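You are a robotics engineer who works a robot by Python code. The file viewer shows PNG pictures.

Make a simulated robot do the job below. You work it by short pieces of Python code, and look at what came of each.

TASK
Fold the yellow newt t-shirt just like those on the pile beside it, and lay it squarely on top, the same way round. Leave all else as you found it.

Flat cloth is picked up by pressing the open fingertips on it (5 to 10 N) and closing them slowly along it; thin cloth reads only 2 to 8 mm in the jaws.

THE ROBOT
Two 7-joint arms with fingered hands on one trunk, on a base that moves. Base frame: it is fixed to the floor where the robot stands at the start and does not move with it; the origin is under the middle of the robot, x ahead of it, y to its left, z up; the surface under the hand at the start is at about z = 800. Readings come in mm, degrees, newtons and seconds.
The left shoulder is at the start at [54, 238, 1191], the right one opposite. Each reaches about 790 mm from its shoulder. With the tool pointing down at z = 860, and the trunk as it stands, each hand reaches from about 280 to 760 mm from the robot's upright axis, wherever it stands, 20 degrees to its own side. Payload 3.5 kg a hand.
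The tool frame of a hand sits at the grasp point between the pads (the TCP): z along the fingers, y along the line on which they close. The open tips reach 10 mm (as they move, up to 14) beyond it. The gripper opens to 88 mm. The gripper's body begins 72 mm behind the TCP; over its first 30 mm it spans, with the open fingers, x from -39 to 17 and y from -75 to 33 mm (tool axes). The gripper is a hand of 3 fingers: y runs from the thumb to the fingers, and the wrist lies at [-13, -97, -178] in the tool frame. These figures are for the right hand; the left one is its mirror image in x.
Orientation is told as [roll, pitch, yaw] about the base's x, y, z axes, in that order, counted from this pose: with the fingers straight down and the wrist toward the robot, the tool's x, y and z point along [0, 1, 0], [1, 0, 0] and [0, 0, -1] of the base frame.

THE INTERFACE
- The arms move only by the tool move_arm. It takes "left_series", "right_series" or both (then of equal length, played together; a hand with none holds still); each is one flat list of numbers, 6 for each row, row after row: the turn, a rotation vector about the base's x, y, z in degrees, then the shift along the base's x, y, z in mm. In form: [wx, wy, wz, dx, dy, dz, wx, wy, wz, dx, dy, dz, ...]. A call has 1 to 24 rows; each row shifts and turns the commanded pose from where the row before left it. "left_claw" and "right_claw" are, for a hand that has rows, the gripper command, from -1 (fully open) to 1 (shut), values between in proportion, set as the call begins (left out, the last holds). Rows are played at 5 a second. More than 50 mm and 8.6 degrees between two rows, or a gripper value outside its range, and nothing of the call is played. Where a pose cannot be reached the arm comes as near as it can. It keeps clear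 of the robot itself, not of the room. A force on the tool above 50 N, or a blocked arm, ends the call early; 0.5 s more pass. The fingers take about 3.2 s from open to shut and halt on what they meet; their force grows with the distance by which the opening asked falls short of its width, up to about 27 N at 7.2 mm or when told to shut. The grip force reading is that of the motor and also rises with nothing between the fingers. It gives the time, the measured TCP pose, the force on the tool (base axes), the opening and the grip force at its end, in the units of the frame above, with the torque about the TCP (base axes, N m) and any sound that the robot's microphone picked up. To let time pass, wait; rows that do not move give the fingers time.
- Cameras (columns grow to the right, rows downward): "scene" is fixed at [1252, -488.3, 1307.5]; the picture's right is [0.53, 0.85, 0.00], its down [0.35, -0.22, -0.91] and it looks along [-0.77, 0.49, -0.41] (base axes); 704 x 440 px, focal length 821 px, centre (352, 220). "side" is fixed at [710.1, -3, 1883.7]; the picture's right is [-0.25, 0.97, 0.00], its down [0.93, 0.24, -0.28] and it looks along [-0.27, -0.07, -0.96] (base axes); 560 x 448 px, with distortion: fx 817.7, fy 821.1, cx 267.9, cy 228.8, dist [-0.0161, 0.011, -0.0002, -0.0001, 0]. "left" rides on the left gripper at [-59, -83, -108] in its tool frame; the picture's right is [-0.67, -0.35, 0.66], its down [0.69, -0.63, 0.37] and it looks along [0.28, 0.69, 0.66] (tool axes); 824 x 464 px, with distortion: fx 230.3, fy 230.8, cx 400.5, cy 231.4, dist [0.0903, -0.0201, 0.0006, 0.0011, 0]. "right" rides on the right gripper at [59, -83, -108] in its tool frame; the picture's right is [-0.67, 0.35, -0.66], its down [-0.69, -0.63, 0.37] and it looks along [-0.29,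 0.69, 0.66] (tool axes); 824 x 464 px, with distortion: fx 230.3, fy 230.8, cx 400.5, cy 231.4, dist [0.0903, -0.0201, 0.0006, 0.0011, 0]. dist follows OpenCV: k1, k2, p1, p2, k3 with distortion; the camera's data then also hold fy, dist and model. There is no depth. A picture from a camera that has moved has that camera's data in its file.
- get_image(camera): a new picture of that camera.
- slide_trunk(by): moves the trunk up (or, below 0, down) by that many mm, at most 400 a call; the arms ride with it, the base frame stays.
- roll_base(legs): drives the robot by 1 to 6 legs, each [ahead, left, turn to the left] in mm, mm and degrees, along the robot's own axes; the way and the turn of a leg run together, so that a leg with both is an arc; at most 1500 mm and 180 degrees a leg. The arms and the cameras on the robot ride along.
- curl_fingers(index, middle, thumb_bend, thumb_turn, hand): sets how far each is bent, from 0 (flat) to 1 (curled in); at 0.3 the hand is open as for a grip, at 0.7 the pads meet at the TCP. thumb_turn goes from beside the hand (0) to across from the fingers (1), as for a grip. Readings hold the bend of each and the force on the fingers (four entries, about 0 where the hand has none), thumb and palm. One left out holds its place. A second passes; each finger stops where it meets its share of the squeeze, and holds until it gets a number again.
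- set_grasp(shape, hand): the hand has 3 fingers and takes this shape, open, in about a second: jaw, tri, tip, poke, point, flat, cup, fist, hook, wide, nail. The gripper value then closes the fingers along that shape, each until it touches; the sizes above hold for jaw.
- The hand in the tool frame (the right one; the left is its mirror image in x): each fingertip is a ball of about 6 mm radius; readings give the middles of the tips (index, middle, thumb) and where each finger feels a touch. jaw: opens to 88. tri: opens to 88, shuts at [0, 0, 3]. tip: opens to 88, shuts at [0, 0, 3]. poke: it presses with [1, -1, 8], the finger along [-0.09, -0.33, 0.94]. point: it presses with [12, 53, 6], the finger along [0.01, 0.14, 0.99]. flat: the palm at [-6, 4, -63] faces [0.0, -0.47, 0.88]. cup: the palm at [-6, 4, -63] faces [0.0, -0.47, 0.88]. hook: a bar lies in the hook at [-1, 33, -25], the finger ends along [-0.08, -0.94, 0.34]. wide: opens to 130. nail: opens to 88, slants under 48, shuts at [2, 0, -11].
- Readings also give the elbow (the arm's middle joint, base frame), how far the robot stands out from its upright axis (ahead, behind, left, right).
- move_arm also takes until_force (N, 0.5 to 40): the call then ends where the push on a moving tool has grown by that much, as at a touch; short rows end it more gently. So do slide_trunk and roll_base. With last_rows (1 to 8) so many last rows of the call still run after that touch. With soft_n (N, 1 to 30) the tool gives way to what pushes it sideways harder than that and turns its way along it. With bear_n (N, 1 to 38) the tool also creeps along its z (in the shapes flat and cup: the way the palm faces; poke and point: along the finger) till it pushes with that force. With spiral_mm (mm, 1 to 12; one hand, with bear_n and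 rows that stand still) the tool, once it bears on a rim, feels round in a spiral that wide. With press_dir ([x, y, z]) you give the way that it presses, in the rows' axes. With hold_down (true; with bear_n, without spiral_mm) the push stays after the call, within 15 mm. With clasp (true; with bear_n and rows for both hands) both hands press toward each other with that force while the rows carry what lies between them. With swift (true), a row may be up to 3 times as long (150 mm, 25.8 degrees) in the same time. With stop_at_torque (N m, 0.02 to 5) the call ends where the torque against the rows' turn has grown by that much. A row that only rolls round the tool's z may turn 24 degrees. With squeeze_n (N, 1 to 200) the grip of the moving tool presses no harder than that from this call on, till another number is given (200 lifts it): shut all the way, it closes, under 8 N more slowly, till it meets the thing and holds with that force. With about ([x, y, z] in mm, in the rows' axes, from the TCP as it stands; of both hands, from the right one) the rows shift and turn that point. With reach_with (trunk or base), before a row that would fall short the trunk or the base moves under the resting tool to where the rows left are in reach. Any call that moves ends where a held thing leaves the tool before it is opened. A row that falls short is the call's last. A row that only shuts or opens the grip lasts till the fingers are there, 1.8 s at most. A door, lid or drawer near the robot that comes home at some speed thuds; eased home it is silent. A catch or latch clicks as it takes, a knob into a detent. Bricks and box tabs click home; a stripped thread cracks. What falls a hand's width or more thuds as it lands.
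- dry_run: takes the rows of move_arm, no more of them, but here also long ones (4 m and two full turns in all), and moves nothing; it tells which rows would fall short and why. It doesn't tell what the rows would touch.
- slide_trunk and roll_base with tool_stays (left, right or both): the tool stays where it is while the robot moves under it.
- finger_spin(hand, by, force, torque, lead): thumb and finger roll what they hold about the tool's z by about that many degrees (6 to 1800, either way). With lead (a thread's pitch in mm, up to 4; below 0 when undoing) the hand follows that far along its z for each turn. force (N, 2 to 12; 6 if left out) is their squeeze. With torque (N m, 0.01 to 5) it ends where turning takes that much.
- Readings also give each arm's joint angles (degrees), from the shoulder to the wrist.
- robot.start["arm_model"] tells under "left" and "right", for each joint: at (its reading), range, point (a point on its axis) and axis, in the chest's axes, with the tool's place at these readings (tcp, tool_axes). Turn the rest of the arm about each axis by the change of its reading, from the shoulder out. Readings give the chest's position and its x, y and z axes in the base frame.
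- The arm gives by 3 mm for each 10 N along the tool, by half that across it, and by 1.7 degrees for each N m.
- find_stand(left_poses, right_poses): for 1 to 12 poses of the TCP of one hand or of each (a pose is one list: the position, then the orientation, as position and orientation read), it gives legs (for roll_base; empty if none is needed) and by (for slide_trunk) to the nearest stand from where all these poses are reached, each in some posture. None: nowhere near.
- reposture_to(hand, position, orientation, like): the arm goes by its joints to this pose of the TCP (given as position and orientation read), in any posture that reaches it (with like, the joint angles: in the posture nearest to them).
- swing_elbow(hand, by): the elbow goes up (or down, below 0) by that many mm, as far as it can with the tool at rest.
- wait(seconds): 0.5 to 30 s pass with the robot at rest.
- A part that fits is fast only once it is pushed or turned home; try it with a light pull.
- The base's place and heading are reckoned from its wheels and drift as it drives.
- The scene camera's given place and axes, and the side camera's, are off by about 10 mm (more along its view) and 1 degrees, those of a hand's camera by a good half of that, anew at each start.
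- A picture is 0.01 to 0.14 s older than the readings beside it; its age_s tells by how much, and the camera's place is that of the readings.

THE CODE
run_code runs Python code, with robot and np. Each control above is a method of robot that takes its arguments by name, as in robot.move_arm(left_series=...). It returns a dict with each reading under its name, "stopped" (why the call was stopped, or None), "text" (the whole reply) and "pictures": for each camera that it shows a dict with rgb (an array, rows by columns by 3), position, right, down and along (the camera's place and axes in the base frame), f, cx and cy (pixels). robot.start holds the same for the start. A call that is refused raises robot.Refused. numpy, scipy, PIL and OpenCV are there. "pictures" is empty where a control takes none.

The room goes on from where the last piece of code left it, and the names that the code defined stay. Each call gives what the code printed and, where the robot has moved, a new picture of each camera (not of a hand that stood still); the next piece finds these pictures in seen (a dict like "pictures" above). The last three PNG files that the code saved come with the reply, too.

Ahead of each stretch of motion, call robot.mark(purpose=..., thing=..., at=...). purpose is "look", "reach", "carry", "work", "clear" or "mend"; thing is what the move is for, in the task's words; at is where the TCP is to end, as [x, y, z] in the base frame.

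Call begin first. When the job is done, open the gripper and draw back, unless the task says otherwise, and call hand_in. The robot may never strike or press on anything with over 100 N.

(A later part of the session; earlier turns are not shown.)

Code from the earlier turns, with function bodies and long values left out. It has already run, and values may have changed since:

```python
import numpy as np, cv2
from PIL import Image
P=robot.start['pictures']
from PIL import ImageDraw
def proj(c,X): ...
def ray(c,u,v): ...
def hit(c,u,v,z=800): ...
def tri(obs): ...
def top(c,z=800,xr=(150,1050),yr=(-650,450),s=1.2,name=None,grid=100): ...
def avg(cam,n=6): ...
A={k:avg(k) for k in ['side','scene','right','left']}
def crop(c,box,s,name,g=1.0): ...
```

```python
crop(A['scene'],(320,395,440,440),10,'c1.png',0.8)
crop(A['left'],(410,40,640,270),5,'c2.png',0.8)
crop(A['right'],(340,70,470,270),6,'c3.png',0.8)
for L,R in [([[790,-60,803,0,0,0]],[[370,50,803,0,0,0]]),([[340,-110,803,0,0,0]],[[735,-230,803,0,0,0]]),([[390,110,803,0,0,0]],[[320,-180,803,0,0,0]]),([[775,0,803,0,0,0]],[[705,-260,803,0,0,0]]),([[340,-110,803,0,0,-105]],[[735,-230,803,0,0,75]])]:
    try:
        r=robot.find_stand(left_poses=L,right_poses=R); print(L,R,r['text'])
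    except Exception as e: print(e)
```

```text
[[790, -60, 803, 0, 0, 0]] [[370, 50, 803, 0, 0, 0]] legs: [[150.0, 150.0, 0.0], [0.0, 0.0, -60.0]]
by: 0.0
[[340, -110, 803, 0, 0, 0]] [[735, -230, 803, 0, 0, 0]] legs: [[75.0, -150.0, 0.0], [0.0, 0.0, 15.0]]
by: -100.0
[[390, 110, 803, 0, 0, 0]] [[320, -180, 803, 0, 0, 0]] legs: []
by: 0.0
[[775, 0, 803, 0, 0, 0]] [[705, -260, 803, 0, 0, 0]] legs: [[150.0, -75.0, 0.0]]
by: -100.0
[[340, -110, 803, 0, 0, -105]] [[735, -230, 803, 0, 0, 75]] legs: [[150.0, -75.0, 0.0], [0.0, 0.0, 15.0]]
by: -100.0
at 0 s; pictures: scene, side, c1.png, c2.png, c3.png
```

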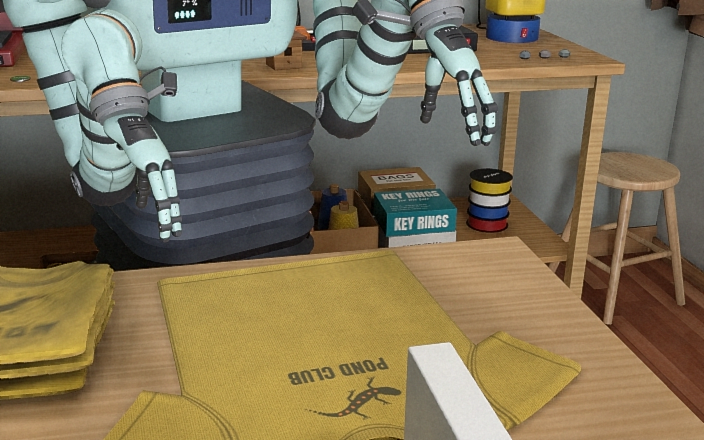

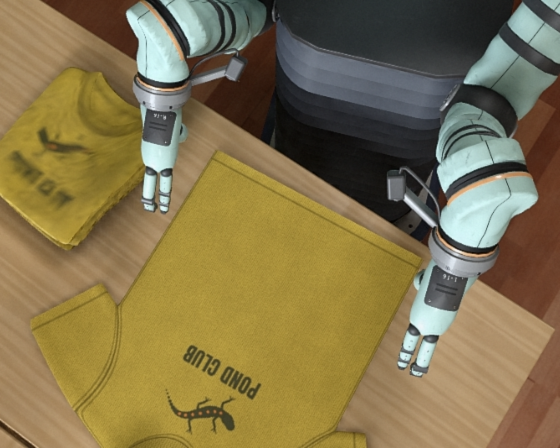

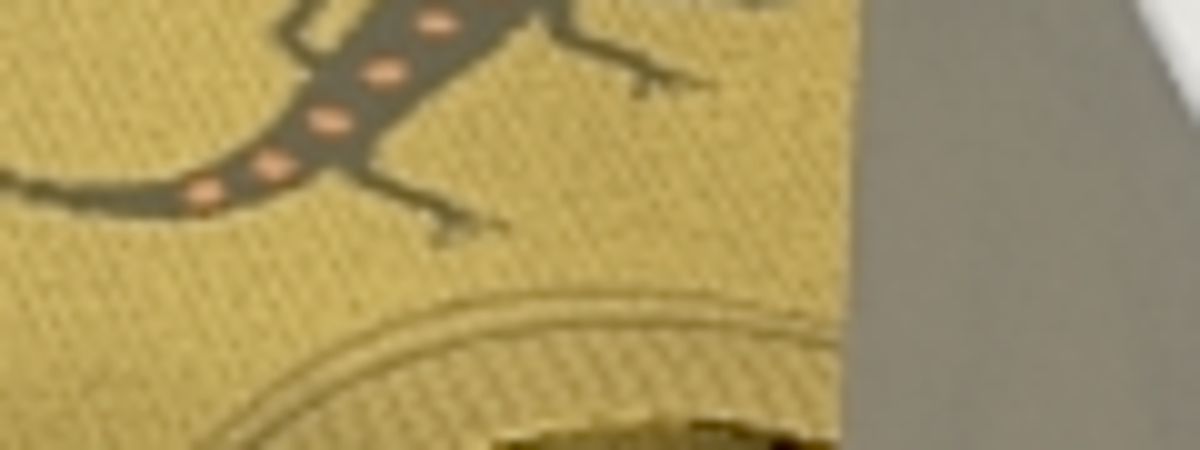

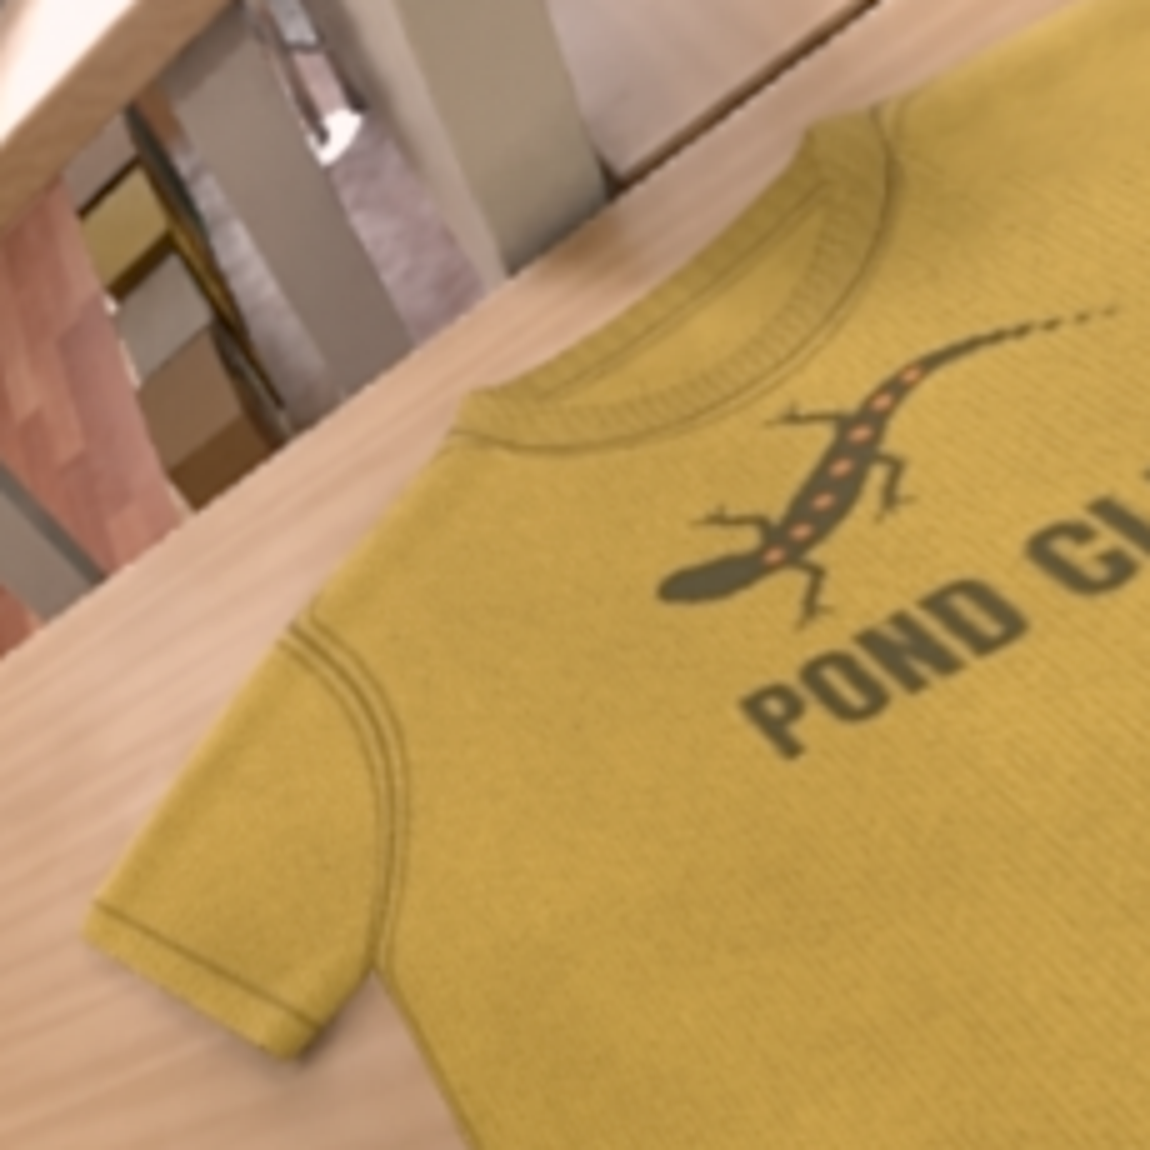

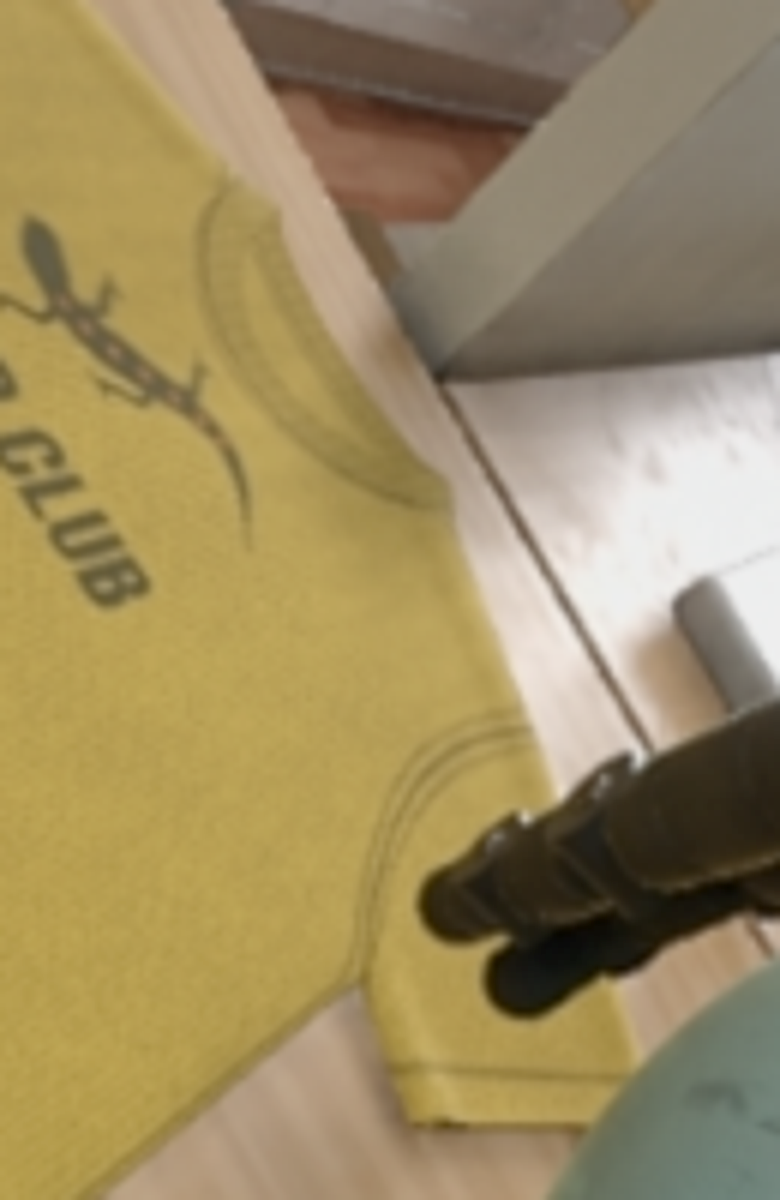

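```python
from scipy.spatial.transform import Rotation as Rot
R0=np.array([[0,1,0],[1,0,0],[0,0,-1]],float).T
def Rof(o): return Rot.from_euler('xyz',o,degrees=True).as_matrix()@R0
def tips(r,h):
    return np.array(r[h+'_position'])+np.array(r[h+'_fingertips'])@Rof(r[h+'_orientation']).T
S=robot.start
def mark(c,pts,box,s):
    im=Image.fromarray(c['rgb']).crop(box); im=im.resize((int(im.width*s),int(im.height*s)),Image.BICUBIC)
    d=ImageDraw.Draw(im)
    for p in proj(c,np.array(pts)):
        x=(p[0]+.5-box[0])*s;y=(p[1]+.5-box[1])*s
        d.ellipse([x-3,y-3,x+3,y+3],fill=(255,0,0))
    return im
def tile(ims,name):
    W=sum(i.width for i in ims);H=max(i.height for i in ims);o=Image.new('RGB',(W,H));x=0
    for i in ims:o.paste(i,(x,0));x+=i.width
    o.save(name)
tl,tr=tips(S,'left'),tips(S,'right')
tile([mark(A['side'],tl,(385,330,445,390),8),mark(A['side'],tr,(125,170,185,230),8)],'c1.png')
tile([mark(A['scene'],tl,(410,90,510,160),7),mark(A['scene'],tr,(120,180,200,250),7)],'c2.png')
ims=[top(A[k],z=803,xr=(560,760),yr=(-210,-10),s=3,grid=50) for k in ['side','scene','left','right']]
o=Image.new('RGB',(1200,1200))
for i,im in enumerate(ims):o.paste(im,((i%2)*600,(i//2)*600))
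o.save('c3.png')
```

```text
at 0 s; pictures: c1.png, c2.png, c3.png
```

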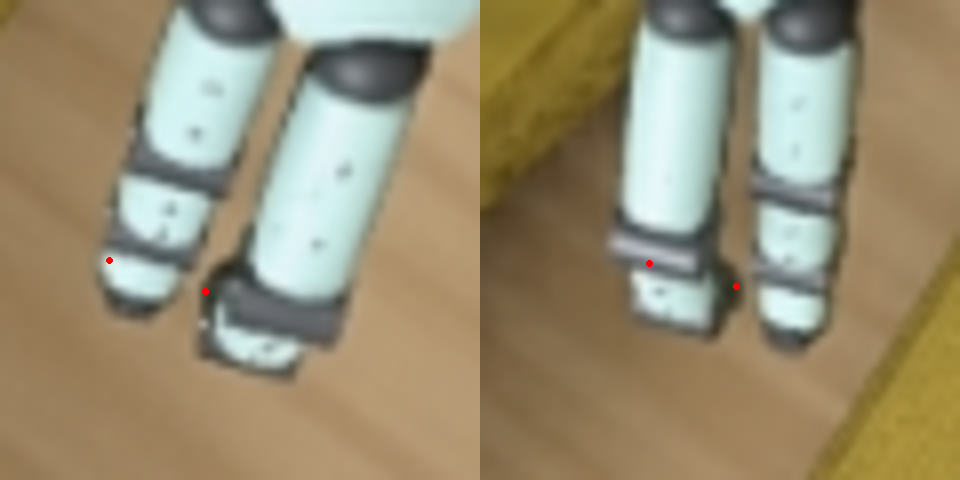

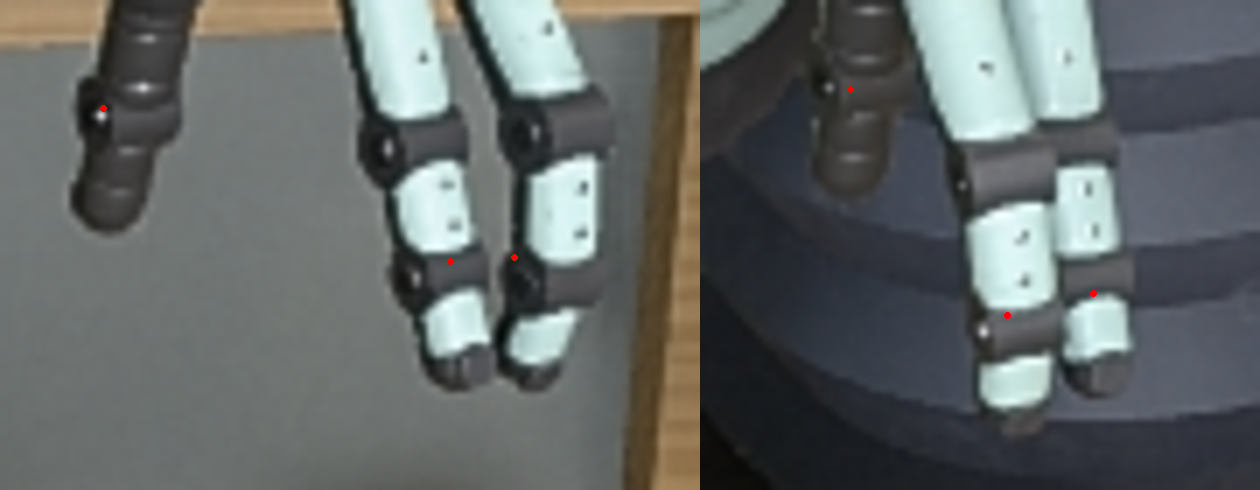

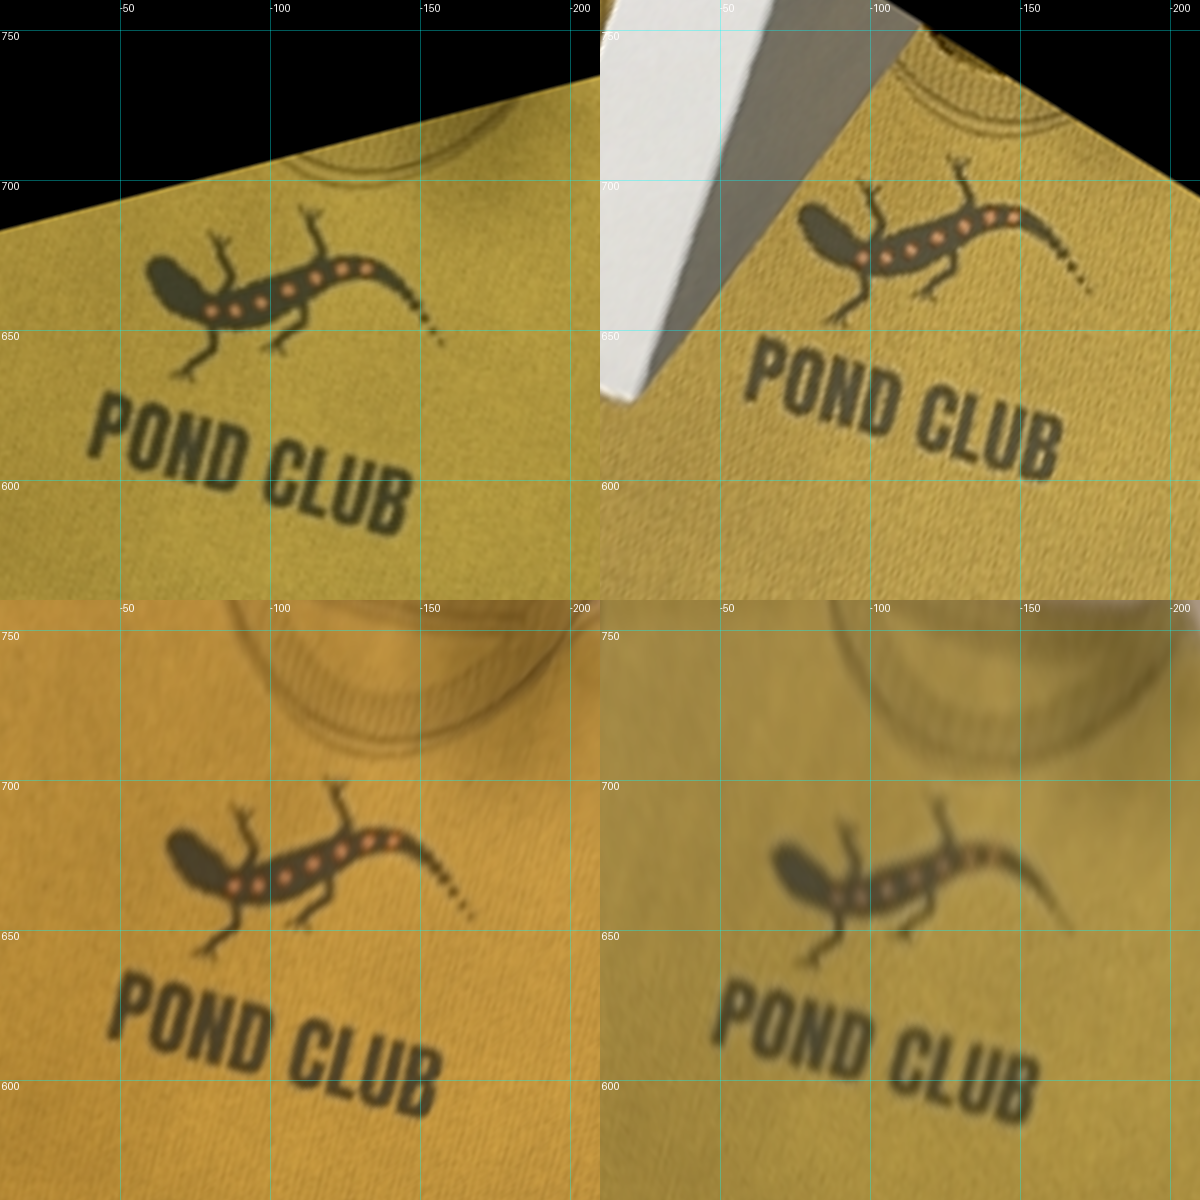

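```python
from scipy.optimize import least_squares
def fromtile(k,px,py): return tuple(proj(A[k],np.array([760-py/3,-10-px/3,803])))
def sc(x,y,s,o=(0,0)): return (o[0]+x/s-.5,o[1]+y/s-.5)
F={
'd1':{'side':fromtile('side',211,311),'scene':fromtile('scene',263,257),'left':fromtile('left',235,286),'right':fromtile('right',238,298)},
'd7':{'side':fromtile('side',367,268),'scene':fromtile('scene',414,217),'left':fromtile('left',394,241),'right':fromtile('right',391,256)},
'P':{'side':fromtile('side',88,456),'scene':fromtile('scene',145,399),'left':fromtile('left',108,439),'right':fromtile('right',112,444)},
'tail':{'side':fromtile('side',441,343),'scene':fromtile('scene',489,291),'left':fromtile('left',472,316)},
'hemR':{'side':sc(650,451,3),'right':sc(393,811,2),'scene':sc(395,700,2.5)},
'hemL':{'side':sc(1266,775,3),'scene':sc(989,626,2.5)},
'pitR':{'side':sc(359,915,3),'scene':sc(455,987,2.5),'right':sc(362,985,6,(340,70))},
'pitL':{'side':sc(1010,1293,3),'scene':sc(1187,862,2.5),'left':sc(375,962,5,(410,40)),'right':sc(528,58,2)},
'slvRlo':{'side':sc(306,851,3),'scene':sc(357,977,2.5),'right':sc(415,1122,6,(340,70))},
'slvLup':{'scene':sc(1453,915,2.5),'left':sc(85,935,5,(410,40))},
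'slvLlo':{'scene':sc(1252,827,2.5),'left':sc(293,1060,5,(410,40)),'side':sc(1097,1302,3)},
'tabNL':{'side':sc(1664,989,3),'scene':sc(1294,591,2.5)},
'colL':{'left':sc(465,393,5,(410,40)),'right':sc(280,212,6,(340,70))},
'colR':{'left':sc(808,128,5,(410,40)),'right':sc(452,482,6,(340,70))},
'wall':{'left':sc(620,185,5,(410,40)),'right':sc(440,378,6,(340,70))},
}
K=[('scene',tl[2],sc(107,198,7,(410,90)),1),('scene',tl[0],sc(458,358,7,(410,90)),1),('scene',tl[1],sc(530,360,7,(410,90)),1),
('scene',tr[2],sc(150,165,7,(120,180)),1),('scene',tr[0],sc(398,365,7,(120,180)),1),('scene',tr[1],sc(315,405,7,(120,180)),1),
('side',tl[0],sc(135,285,8,(385,330)),1.5),('side',tr[0],sc(310,318,8,(125,170)),1.5),('side',tr[1],sc(225,295,8,(125,170)),2),
('right',tr[2],sc(720,716,2),3),('right',tr[0],sc(455,905,6,(340,70)),2),('right',tr[1],sc(525,980,6,(340,70)),2)]
cams=['side','scene','left','right']
def adj(c,p):
    c=dict(c);R=Rot.from_rotvec(np.radians(p[3:])).as_matrix()
    c['position']=c['position']+p[:3]
    for k in['right','down','along']:c[k]=R@c[k]
    return c
names=list(F)
X0=np.array([hit(A[list(F[n])[0]],*F[n][list(F[n])[0]],803) for n in names])
def res(p):
    C={k:adj(A[k],p[6*i:6*i+6]) for i,k in enumerate(cams)};X=p[24:].reshape(-1,3);r=[]
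    for i,k in enumerate(cams):
        s=(10,1) if i<2 else (4,.5)
        r+=list(p[6*i:6*i+3]/s[0])+list(p[6*i+3:6*i+6]/s[1])
    for n,x in zip(names,X):
        for k,uv in F[n].items(): r+=list((proj(C[k],x)-uv)/(0.5 if n in['d1','d7','P','tail'] else 1.0))
        r.append((x[2]-(800 if n in('tabNL','wall') else 804))/4)
    for k,x,uv,s in K: r+=list((proj(C[k],x)-uv)/s)
    return np.array(r)
sol=least_squares(res,np.r_[np.zeros(24),X0.ravel()],loss='soft_l1')
print(np.sqrt(np.mean(sol.fun**2)))
CP={k:sol.x[6*i:6*i+6] for i,k in enumerate(cams)}
for k in cams:print(k,CP[k].round(2))
PT=dict(zip(names,sol.x[24:].reshape(-1,3)))
for n in names:print(n,PT[n].round(1))
C={k:adj(A[k],CP[k]) for k in cams}
# pile points
print('pile dot',tri([(C['side'],*sc(315,577,6,(0,50))),(C['right'],*sc(1125,775,6,(280,300)))]))
print('pile farL',tri([(C['side'],*sc(405,1160,6,(0,50))),(C['scene'],*sc(598,775,7,(0,240)))]))
print('pile O',tri([(C['side'],*sc(280,828,6,(0,50))),(C['scene'],*sc(112,642,7,(0,240))),(C['right'],*sc(1122,365,6,(280,300)))]))
print('pile shL',tri([(C['scene'],*sc(765,175,7,(0,240))),(C['right'],*sc(362,610,6,(280,300)))]))
print('wall top',tri([(C['scene'],*sc(1022,869,2.5)),(C['right'],*sc(966,131,2))]),tri([(C['scene'],*sc(1125,856,2.5)),(C['right'],*sc(946,92,2))]))
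tile([top(C['side'],z=850,xr=(200,550),yr=(-550,-200),s=2.2,grid=50),top(C['right'],z=850,xr=(200,550),yr=(-550,-200),s=2.2,grid=50)],'c1.png')
a=np.asarray(top(C['side'],z=803,xr=(250,950),yr=(-450,350),s=1.7,grid=50)).copy();b=np.asarray(top(C['left'],z=803,xr=(250,950),yr=(-450,350),s=1.7,grid=50))
m=a[...,0]<3;a[m]=b[m];Image.fromarray(a).save('c2.png')
```

```text
0.6132813771590815
side [ 1.64  0.28 14.32 -0.3   0.05  0.31]
scene [-6.95 -5.66  3.07  0.82  0.23 -0.24]
left [-1.04 -1.03 -1.31  0.15  0.39 -0.2 ]
right [-3.1  -1.09 -0.59  0.28 -0.26  0.41]
d1 [657.  -86.9 805.4]
d7 [ 671.5 -138.8  805.6]
P [607.7 -45.6 805.1]
tail [ 646.7 -164.3  805.7]
hemR [ 303.5 -192.6  805.8]
hemL [386.9 126.2 804.6]
pitR [ 554.8 -259.7  803.7]
pitL [641.9  61.  805. ]
slvRlo [ 532.1 -291.7  806.1]
slvLup [736.  133.2 804.6]
slvLlo [635.2 102.4 806.8]
tabNL [435.9 319.2 799.9]
colL [798.  -95.1 800.8]
colR [ 767.7 -197.2  802.6]
wall [ 814.8 -171.4  800.6]
pile dot (array([ 376.07507838, -402.20337318,  857.18356522]), [1.1420763440432664, 1.1420763440429558])
pile farL (array([ 500.37854984, -338.77600347,  853.79968441]), [0.9143459574145985, 0.9143459574148688])
pile O (array([ 433.94358831, -390.38217932,  856.78811854]), [0.6999774959518169, 1.073536815452134, 1.279513742015636])
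pile shL (array([ 336.18803985, -260.6565492 ,  859.63731201]), [1.2769176444951105, 1.276917644495148])
wall top (array([ 816.91323878, -169.88841181,  970.1267003 ]), [2.670414081813089, 2.6704140818131687]) (array([ 827.4311593 , -137.37038699,  970.28314073]), [1.856846011369345, 1.856846011369357])
at 0 s; pictures: c1.png, c2.png
```

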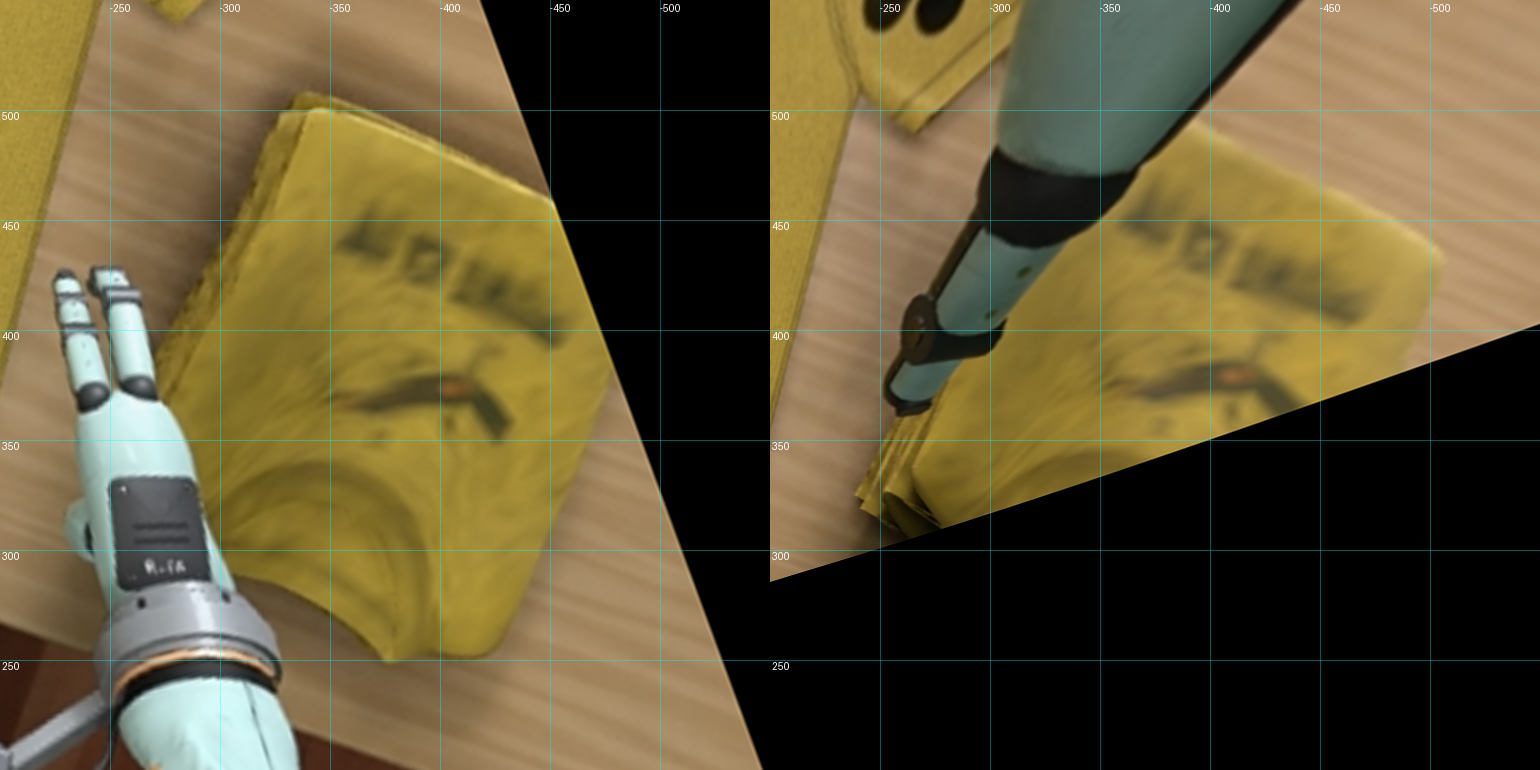

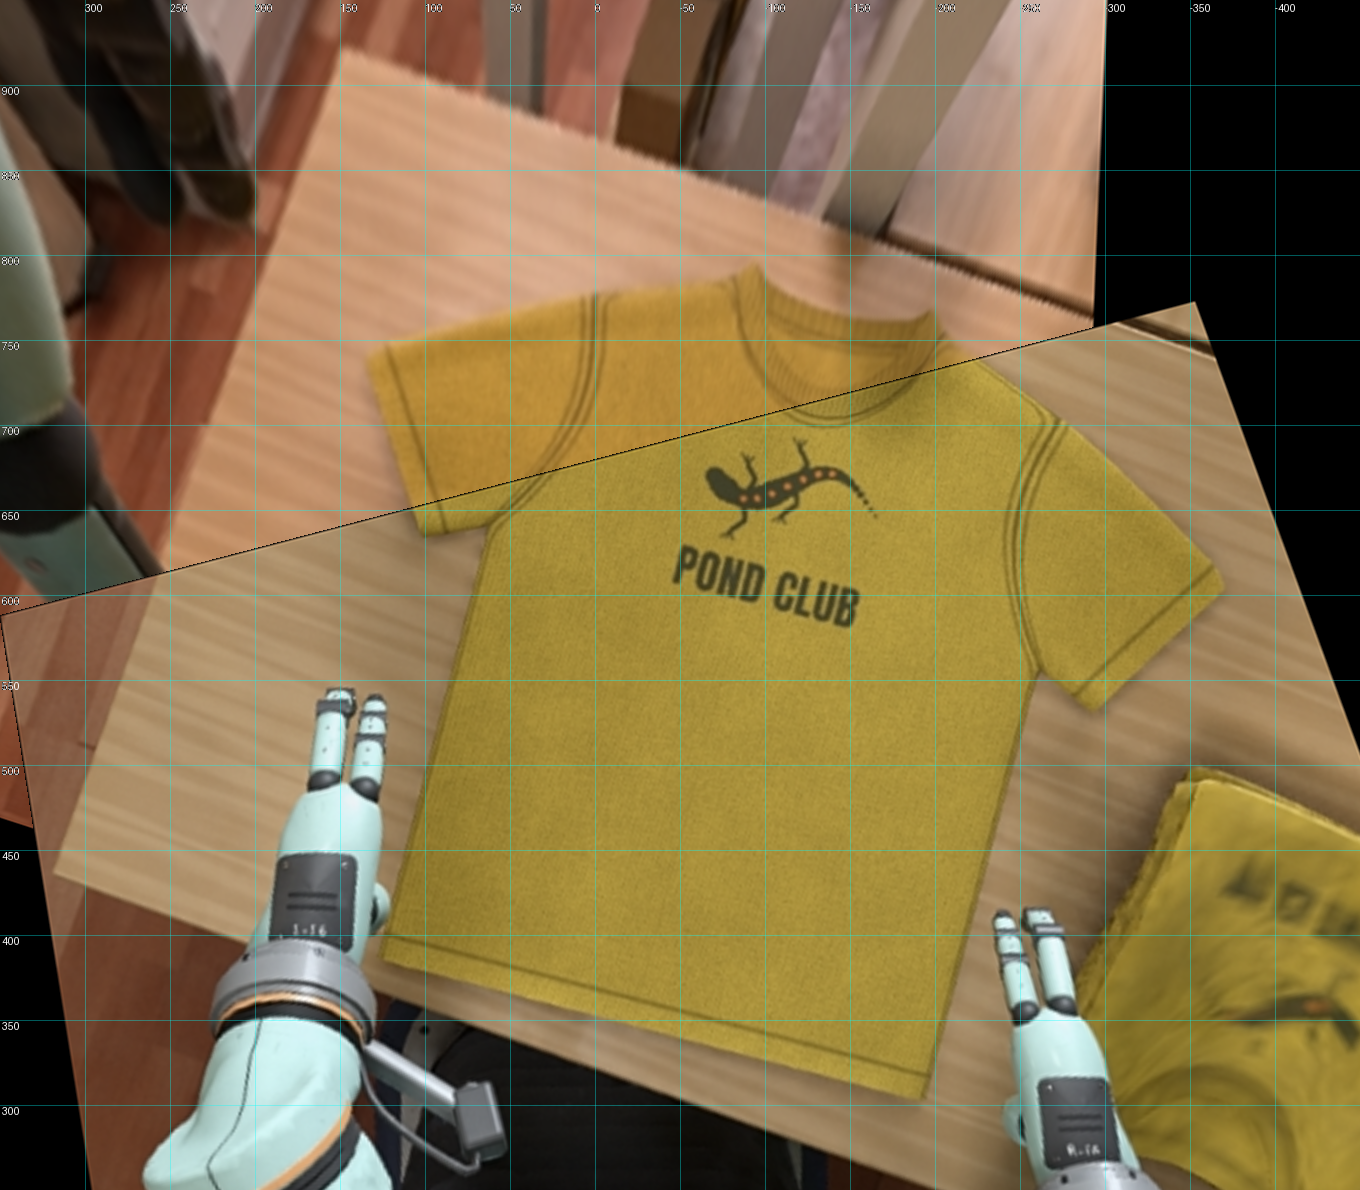

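```python
crop(C['side'],(250,0,480,260),5,'c1.png',0.6)
crop(C['scene'],(80,50,340,280),5,'c2.png',0.7)
for z in (860,900,940,980):
    print(z,hit(C['side'],*sc(957,148,3),z).round(),hit(C['side'],*sc(1320,230,3),z).round(),hit(C['scene'],*sc(600,372,2.5),z).round(),hit(C['scene'],*sc(480,385,2.5),z).round())
print(hit(C['side'],*sc(170,0,3),800),hit(C['side'],*sc(800,435,3),800),hit(C['side'],*sc(1664,989,3),800),hit(C['side'],*sc(1480,1320,3),800))
import inspect
print([m for m in dir(robot) if not m.startswith('_')])
r=robot.dry_run(right_series=[0,0,0,250,0,-130]);print(r['text']);print(r.keys())
```

```text
860 [141. -84. 860.] [139.  90. 860.] [ 14.  64. 860.] [ -2. -17. 860.]
900 [163. -81. 900.] [162.  86. 900.] [124.  14. 900.] [109. -60. 900.]
940 [185. -78. 940.] [184.  83. 940.] [233. -35. 940.] [ 220. -102.  940.]
980 [207. -75. 980.] [206.  79. 980.] [342. -85. 980.] [ 330. -144.  980.]
[ 127.57721377 -497.72880593  800.        ] [ 276.49593632 -125.50211266  800.        ] [436.3528036  319.55219189 800.        ] [599.56920447 265.30101087 800.        ]
['Refused', 'start']
every row is in reach
right fingertips at the last pose, as now bent (base frame): [[693.0, -212.0, 805.0], [694.0, -226.0, 804.0], [594.0, -217.0, 806.0]]
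dict_keys(['stopped', 'text', 'every row is in reach', 'right fingertips at the last pose, as now bent (base frame)', 'pictures'])
at 0 s; pictures: scene, side, c1.png, c2.png
```

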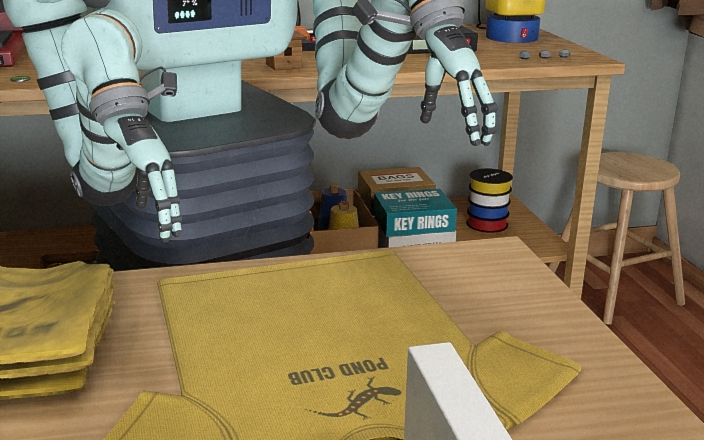

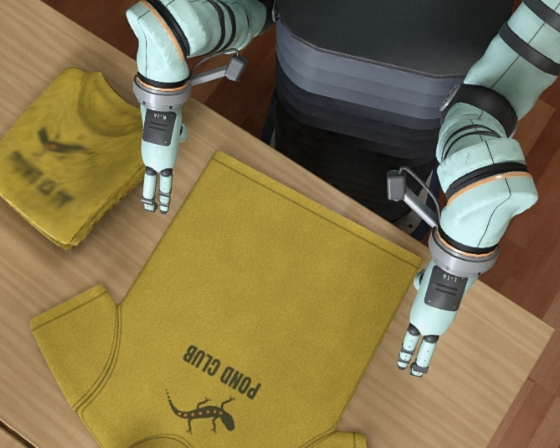

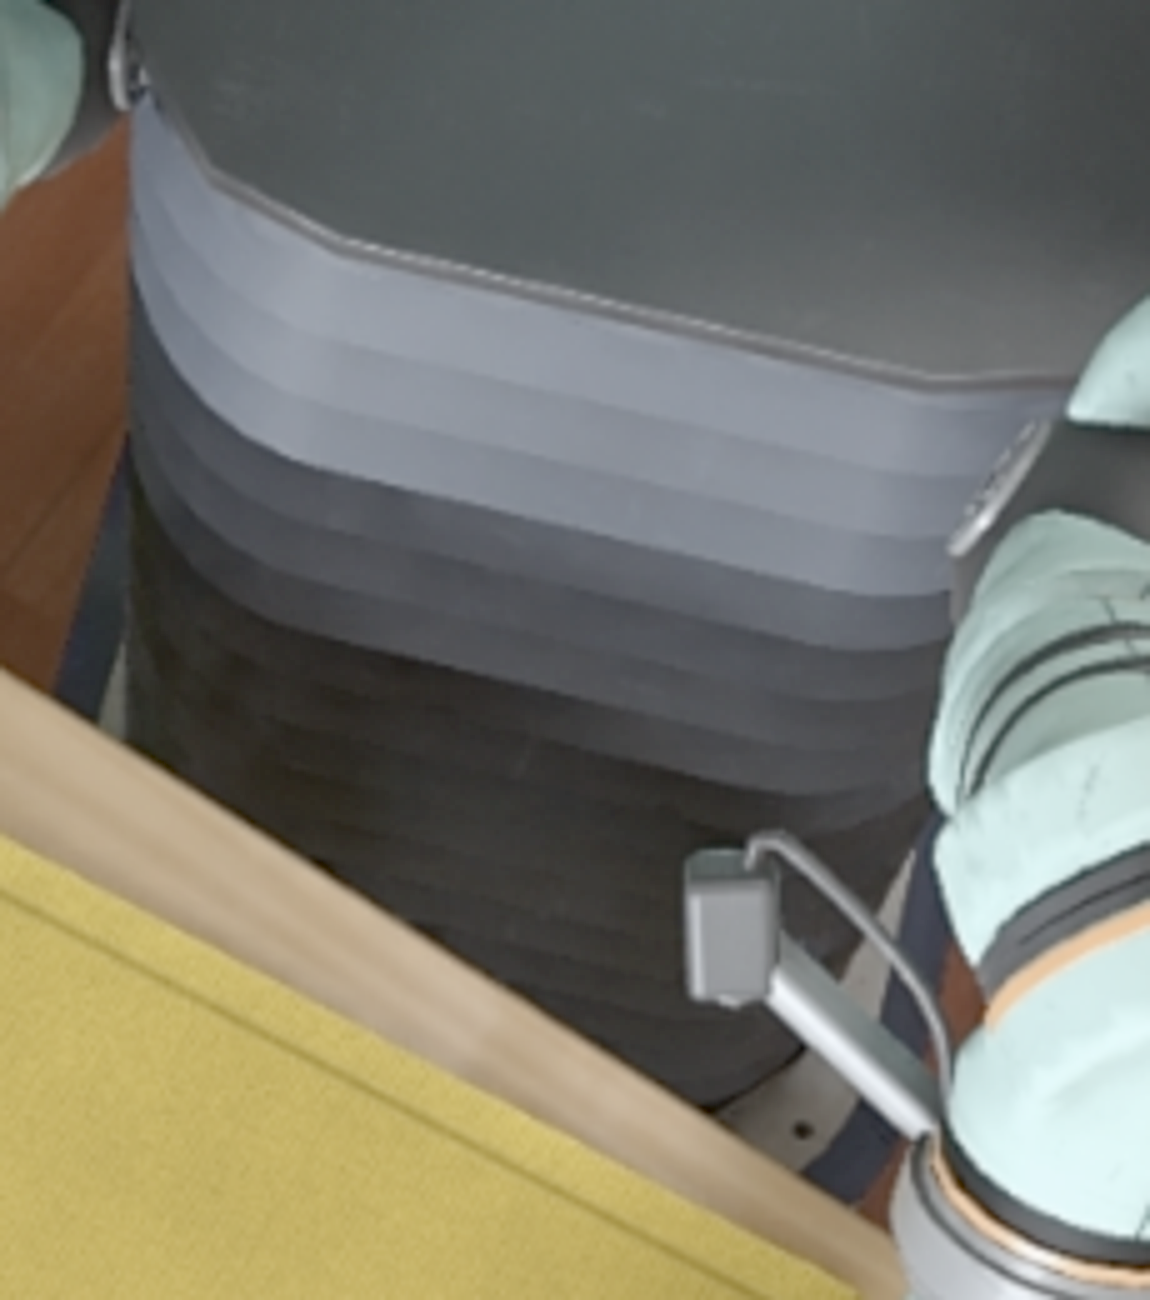

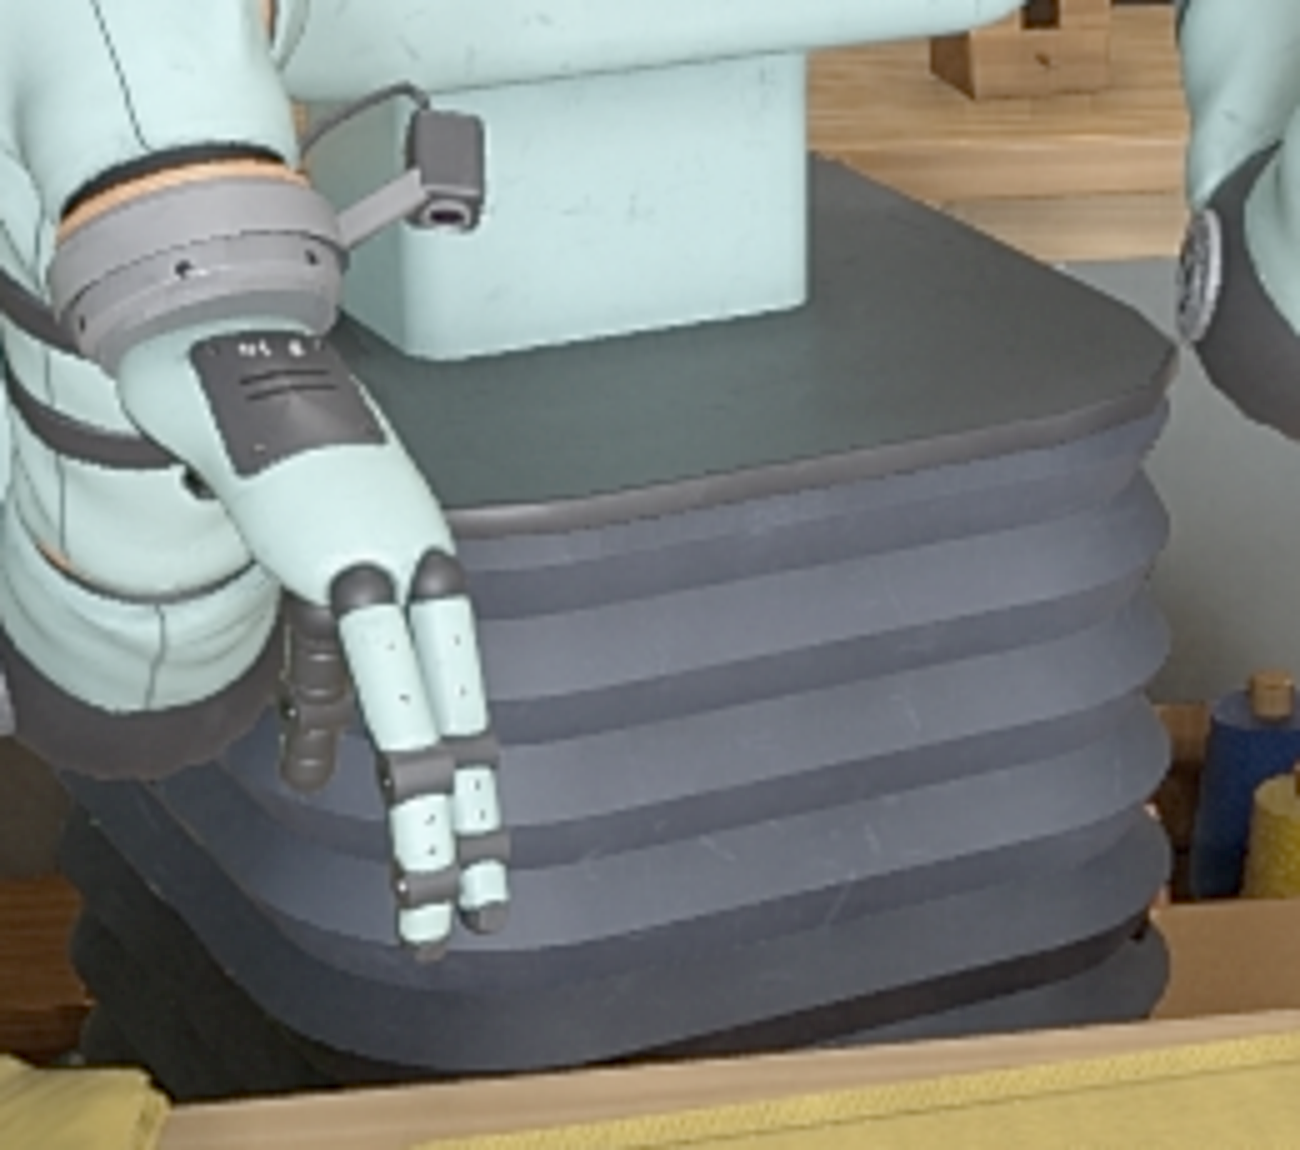

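```python
import time
state=dict(S)
def rowto(p0,R_0,p1,R_1):
    return list(np.degrees(Rot.from_matrix(R_1@R_0.T).as_rotvec()))+list(np.array(p1,float)-np.array(p0,float))
def dry(h,poses):
    p=np.array(state[h+'_position']);R=Rof(state[h+'_orientation']);rows=[]
    for q,o in poses:
        R1=Rof(o) if np.ndim(o)==1 else o
        rows+=rowto(p,R,q,R1);p=np.array(q,float);R=R1
    return robot.dry_run(**{h+'_series':[float(x) for x in rows]})
t=time.time()
for q,o in [([300,-200,803],[0,0,-90]),([300,-100,803],[0,0,-90]),([300,0,1170],[0,0,-90]),([680,100,803],[0,0,-90])]:
    print(q,o,dry('left',[(q,o)])['text'])
print(time.time()-t)
```

```text
[300, -200, 803] [0, 0, -90] every row is in reach
left fingertips at the last pose, as now bent (base frame): [[294.0, -249.0, 803.0], [308.0, -250.0, 802.0], [299.0, -150.0, 804.0]]
[300, -100, 803] [0, 0, -90] every row is in reach
left fingertips at the last pose, as now bent (base frame): [[294.0, -149.0, 803.0], [308.0, -150.0, 802.0], [299.0, -50.0, 804.0]]
[300, 0, 1170] [0, 0, -90] every row is in reach
left fingertips at the last pose, as now bent (base frame): [[294.0, -49.0, 1170.0], [308.0, -50.0, 1169.0], [299.0, 50.0, 1171.0]]
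[680, 100, 803] [0, 0, -90] left hand would fall short: row 1 (row 1: the arm is stretched; short by 60.0 mm and 19.0 degrees; the last pose is in reach with the trunk moved by -200.0 mm; with reach_with the robot looks for a place from which the rows are in reach)
left fingertips at the last pose, as now bent (base frame): [[674.0, 51.0, 803.0], [688.0, 50.0, 802.0], [679.0, 150.0, 804.0]]
0.4714994430541992
at 0 s; pictures: scene, side
```

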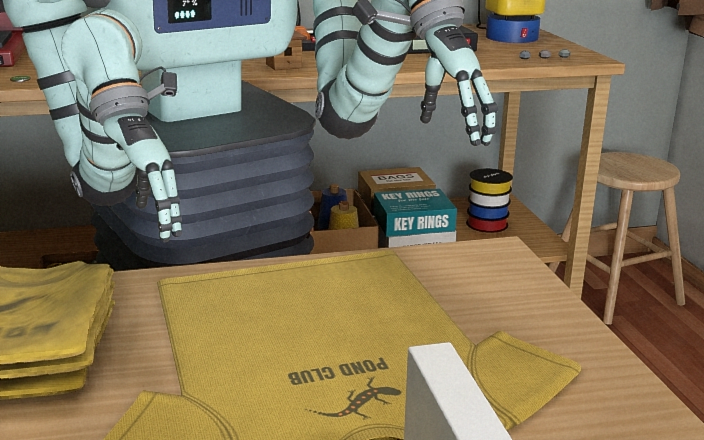

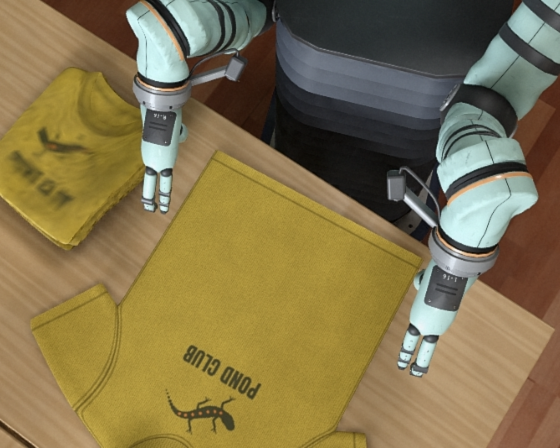

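```python
import re
def code(t):
    if 'every row is in reach' in t: return ' ok '
    m=re.search(r'trunk moved by (-?\d+)',t)
    if 'posture' in t and not m: return ' pos'
    if m: return '%4d'%int(m.group(1))
    return '  - '
t=time.time()
ys=[-400,-300,-200,-100,0,100,200,300]
for z,o in [(803,[0,0,90]),(803,[0,0,0]),(1170,[0,0,90])]:
    print('z',z,o,ys)
    for x in [740,690,640,580,360,280]:
        print(x,' '.join(code(dry('right',[([x,y,z],o)])['text']) for y in ys))
print(time.time()-t)
```

```text
z 803 [0, 0, 90] [-400, -300, -200, -100, 0, 100, 200, 300]
740 -150 -150 -250 -250 -150 -150 -150 -150
690 -250 -200 -250 -250 -250 -250 -150 -150
640 -250 -200 -150 -150 -150 -250 -150  pos
580 -150 -100  ok   ok   ok  -150 -250  pos
360  ok   ok   ok   ok   ok   ok    50 -150
280  ok   ok   ok   ok   ok   ok   100 -150
z 803 [0, 0, 0] [-400, -300, -200, -100, 0, 100, 200, 300]
740 -200 -150 -150 -150 -200 -200  pos  pos
690 -100  ok   ok   ok  -150 -200  pos  pos
640  ok   ok   ok   ok   ok  -200  pos -150
580  ok   ok   ok   ok   ok  -250 -200  pos
360  ok   ok   ok   ok   ok   100 -150 -150
280  ok   ok   ok   ok   ok   100 -150  150
z 1170 [0, 0, 90] [-400, -300, -200, -100, 0, 100, 200, 300]
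740  pos  pos  pos  pos  pos  pos  pos  pos
690  pos  pos  pos  pos  pos  pos  pos -150
640  pos  pos  pos  pos  pos  pos  pos -150
580  pos  ok   ok   ok   ok   pos -150 -150
360  pos  pos  ok   ok   ok   -50  -50  pos
280  pos  pos  pos  pos  pos  ok   pos   50
26.533326387405396
at 0 s; pictures: scene, side
```

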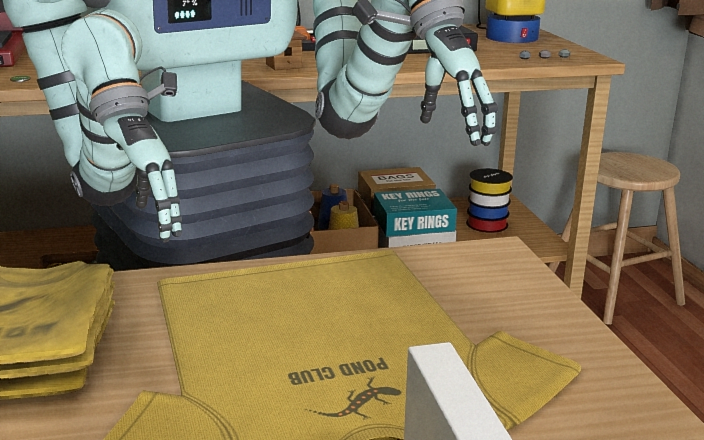

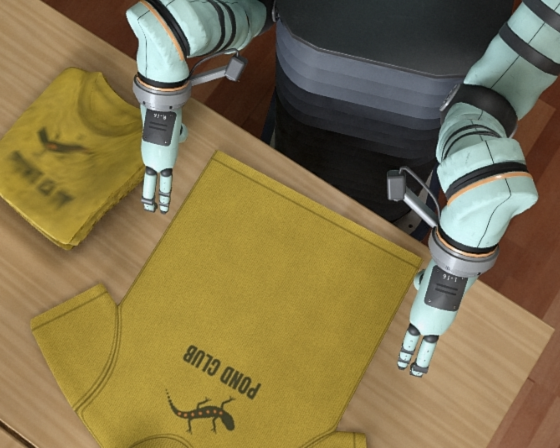

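```python
for q,o in [([740,300,803],[0,0,90]),([740,-200,803],[0,0,90]),([640,-200,803],[0,0,90]),([690,-200,1170],[0,0,90]),([280,-100,1170],[0,0,90]),([740,-200,803],[0,0,0])]:
    print(q,o,dry('right',[(q,o)])['text'].split('\n')[0])
AM=S['arm_model']
def rodr(a,t):
    K=np.array([[0,-a[2],a[1]],[a[2],0,-a[0]],[-a[1],a[0],0]]);return np.eye(3)+np.sin(t)*K+(1-np.cos(t))*K@K
def fk(h,q):
    m=AM[h];R=np.eye(3);t=np.zeros(3);pts=[];axs=[]
    for i in range(7):
        a=np.array(m['axis'][i]);a=a/np.linalg.norm(a);p=np.array(m['point'][i])
        pts.append(R@p+t);axs.append(R@a)
        Ri=rodr(a,np.radians(q[i]-m['at'][i]));t=t+R@(p-Ri@p);R=R@Ri
    return R@np.array(m['tcp'])+t,R@np.array(m['tool_axes']).T,np.array(pts),np.array(axs)
cp=np.array(S['chest position']);cR=np.array(S['chest axes']).T
for h in['left','right']:
    p,R,pts,axs=fk(h,AM[h]['at']);print(cp+cR@p,(cp+pts@cR.T).round(),(axs@cR.T).round(2))
for q in ([900,-238,803,0,0,0],[760,-238,803,0,0,0],[800,-238,803,0,0,0],[680,-150,803,0,0,90]):
    print(q,robot.find_stand(right_poses=[q])['text'].replace('\n',' '))
```

```text
[740, 300, 803] [0, 0, 90] right hand would fall short: row 1 (row 1: the arm is stretched; short by 240.0 mm and 34.0 degrees; no clear posture reaches the last pose from here; it does with the base 212.0 mm ahead and 212.0 to the left and the trunk moved by -150.0; with reach_with the robot looks for a place from which the rows are in reach)
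[740, -200, 803] [0, 0, 90] right hand would fall short: row 1 (row 1: the arm is stretched; short by 100.0 mm and 24.0 degrees; the last pose is in reach with the trunk moved by -250.0 mm; with reach_with the robot looks for a place from which the rows are in reach)
[640, -200, 803] [0, 0, 90] right hand would fall short: row 1 (row 1: the arm is stretched; short by 30.0 mm and 9.0 degrees; the last pose is in reach with the trunk moved by -150.0 mm; with reach_with the robot looks for a place from which the rows are in reach)
[690, -200, 1170] [0, 0, 90] right hand would fall short: row 1 (row 1: the arm is stretched; short by 55.0 mm and 13.0 degrees; no clear posture reaches the last pose from here; it does with the base 200.0 mm ahead and 0.0 to the left; with reach_with the robot looks for a place from which the rows are in reach)
[280, -100, 1170] [0, 0, 90] right hand would fall short: row 1 (row 1: joint 4, 6 at its end (1 is at the shoulder); short by 224.0 mm and 70.0 degrees; another posture of the arm reaches the last pose; with reach_with the robot looks for a place from which the rows are in reach)
[740, -200, 803] [0, 0, 0] right hand would fall short: row 1 (row 1: the arm is stretched; short by 32.0 mm and 0.0 degrees; the last pose is in reach with the trunk moved by -150.0 mm; with reach_with the robot looks for a place from which the rows are in reach)
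[ 519.51186  107.3438  1027.86628] [[  39.  173. 1186.]
 [  54.  238. 1191.]
 [ 105.  209. 1122.]
 [ 245.  136.  980.]
 [ 317.  124. 1042.]
 [ 422.  120. 1205.]
 [ 455.  120. 1161.]] [[-0.03 -0.96 -0.29]
 [ 0.74 -0.22  0.64]
 [-0.56  0.33  0.76]
 [-0.31 -0.94  0.18]
 [-0.54  0.02 -0.84]
 [-0.88 -0.47 -0.04]
 [-0.6   0.    0.8 ]]
[ 392.43125 -217.21536  937.72033] [[  39. -173. 1186.]
 [  44. -240. 1187.]
 [  56. -226. 1098.]
 [ 114. -194.  896.]
 [ 188. -204.  955.]
 [ 295. -230. 1115.]
 [ 329. -230. 1072.]] [[ 0.03 -0.96  0.29]
 [-0.99 -0.08 -0.15]
 [ 0.14  0.16 -0.98]
 [-0.   -0.99 -0.16]
 [ 0.55 -0.14  0.82]
 [ 0.8  -0.6  -0.03]
 [ 0.6  -0.   -0.8 ]]
[900, -238, 803, 0, 0, 0] legs: [[225.0, 75.0, 0.0], [0.0, 0.0, 15.0]] by: -100.0
[760, -238, 803, 0, 0, 0] legs: [[75.0, 0.0, 0.0]] by: -200.0
[800, -238, 803, 0, 0, 0] legs: [[75.0, 0.0, 0.0], [0.0, 0.0, 15.0]] by: -200.0
[680, -150, 803, 0, 0, 90] legs: [[150.0, 0.0, 0.0]] by: -100.0
at 0 s; pictures: scene, side
```

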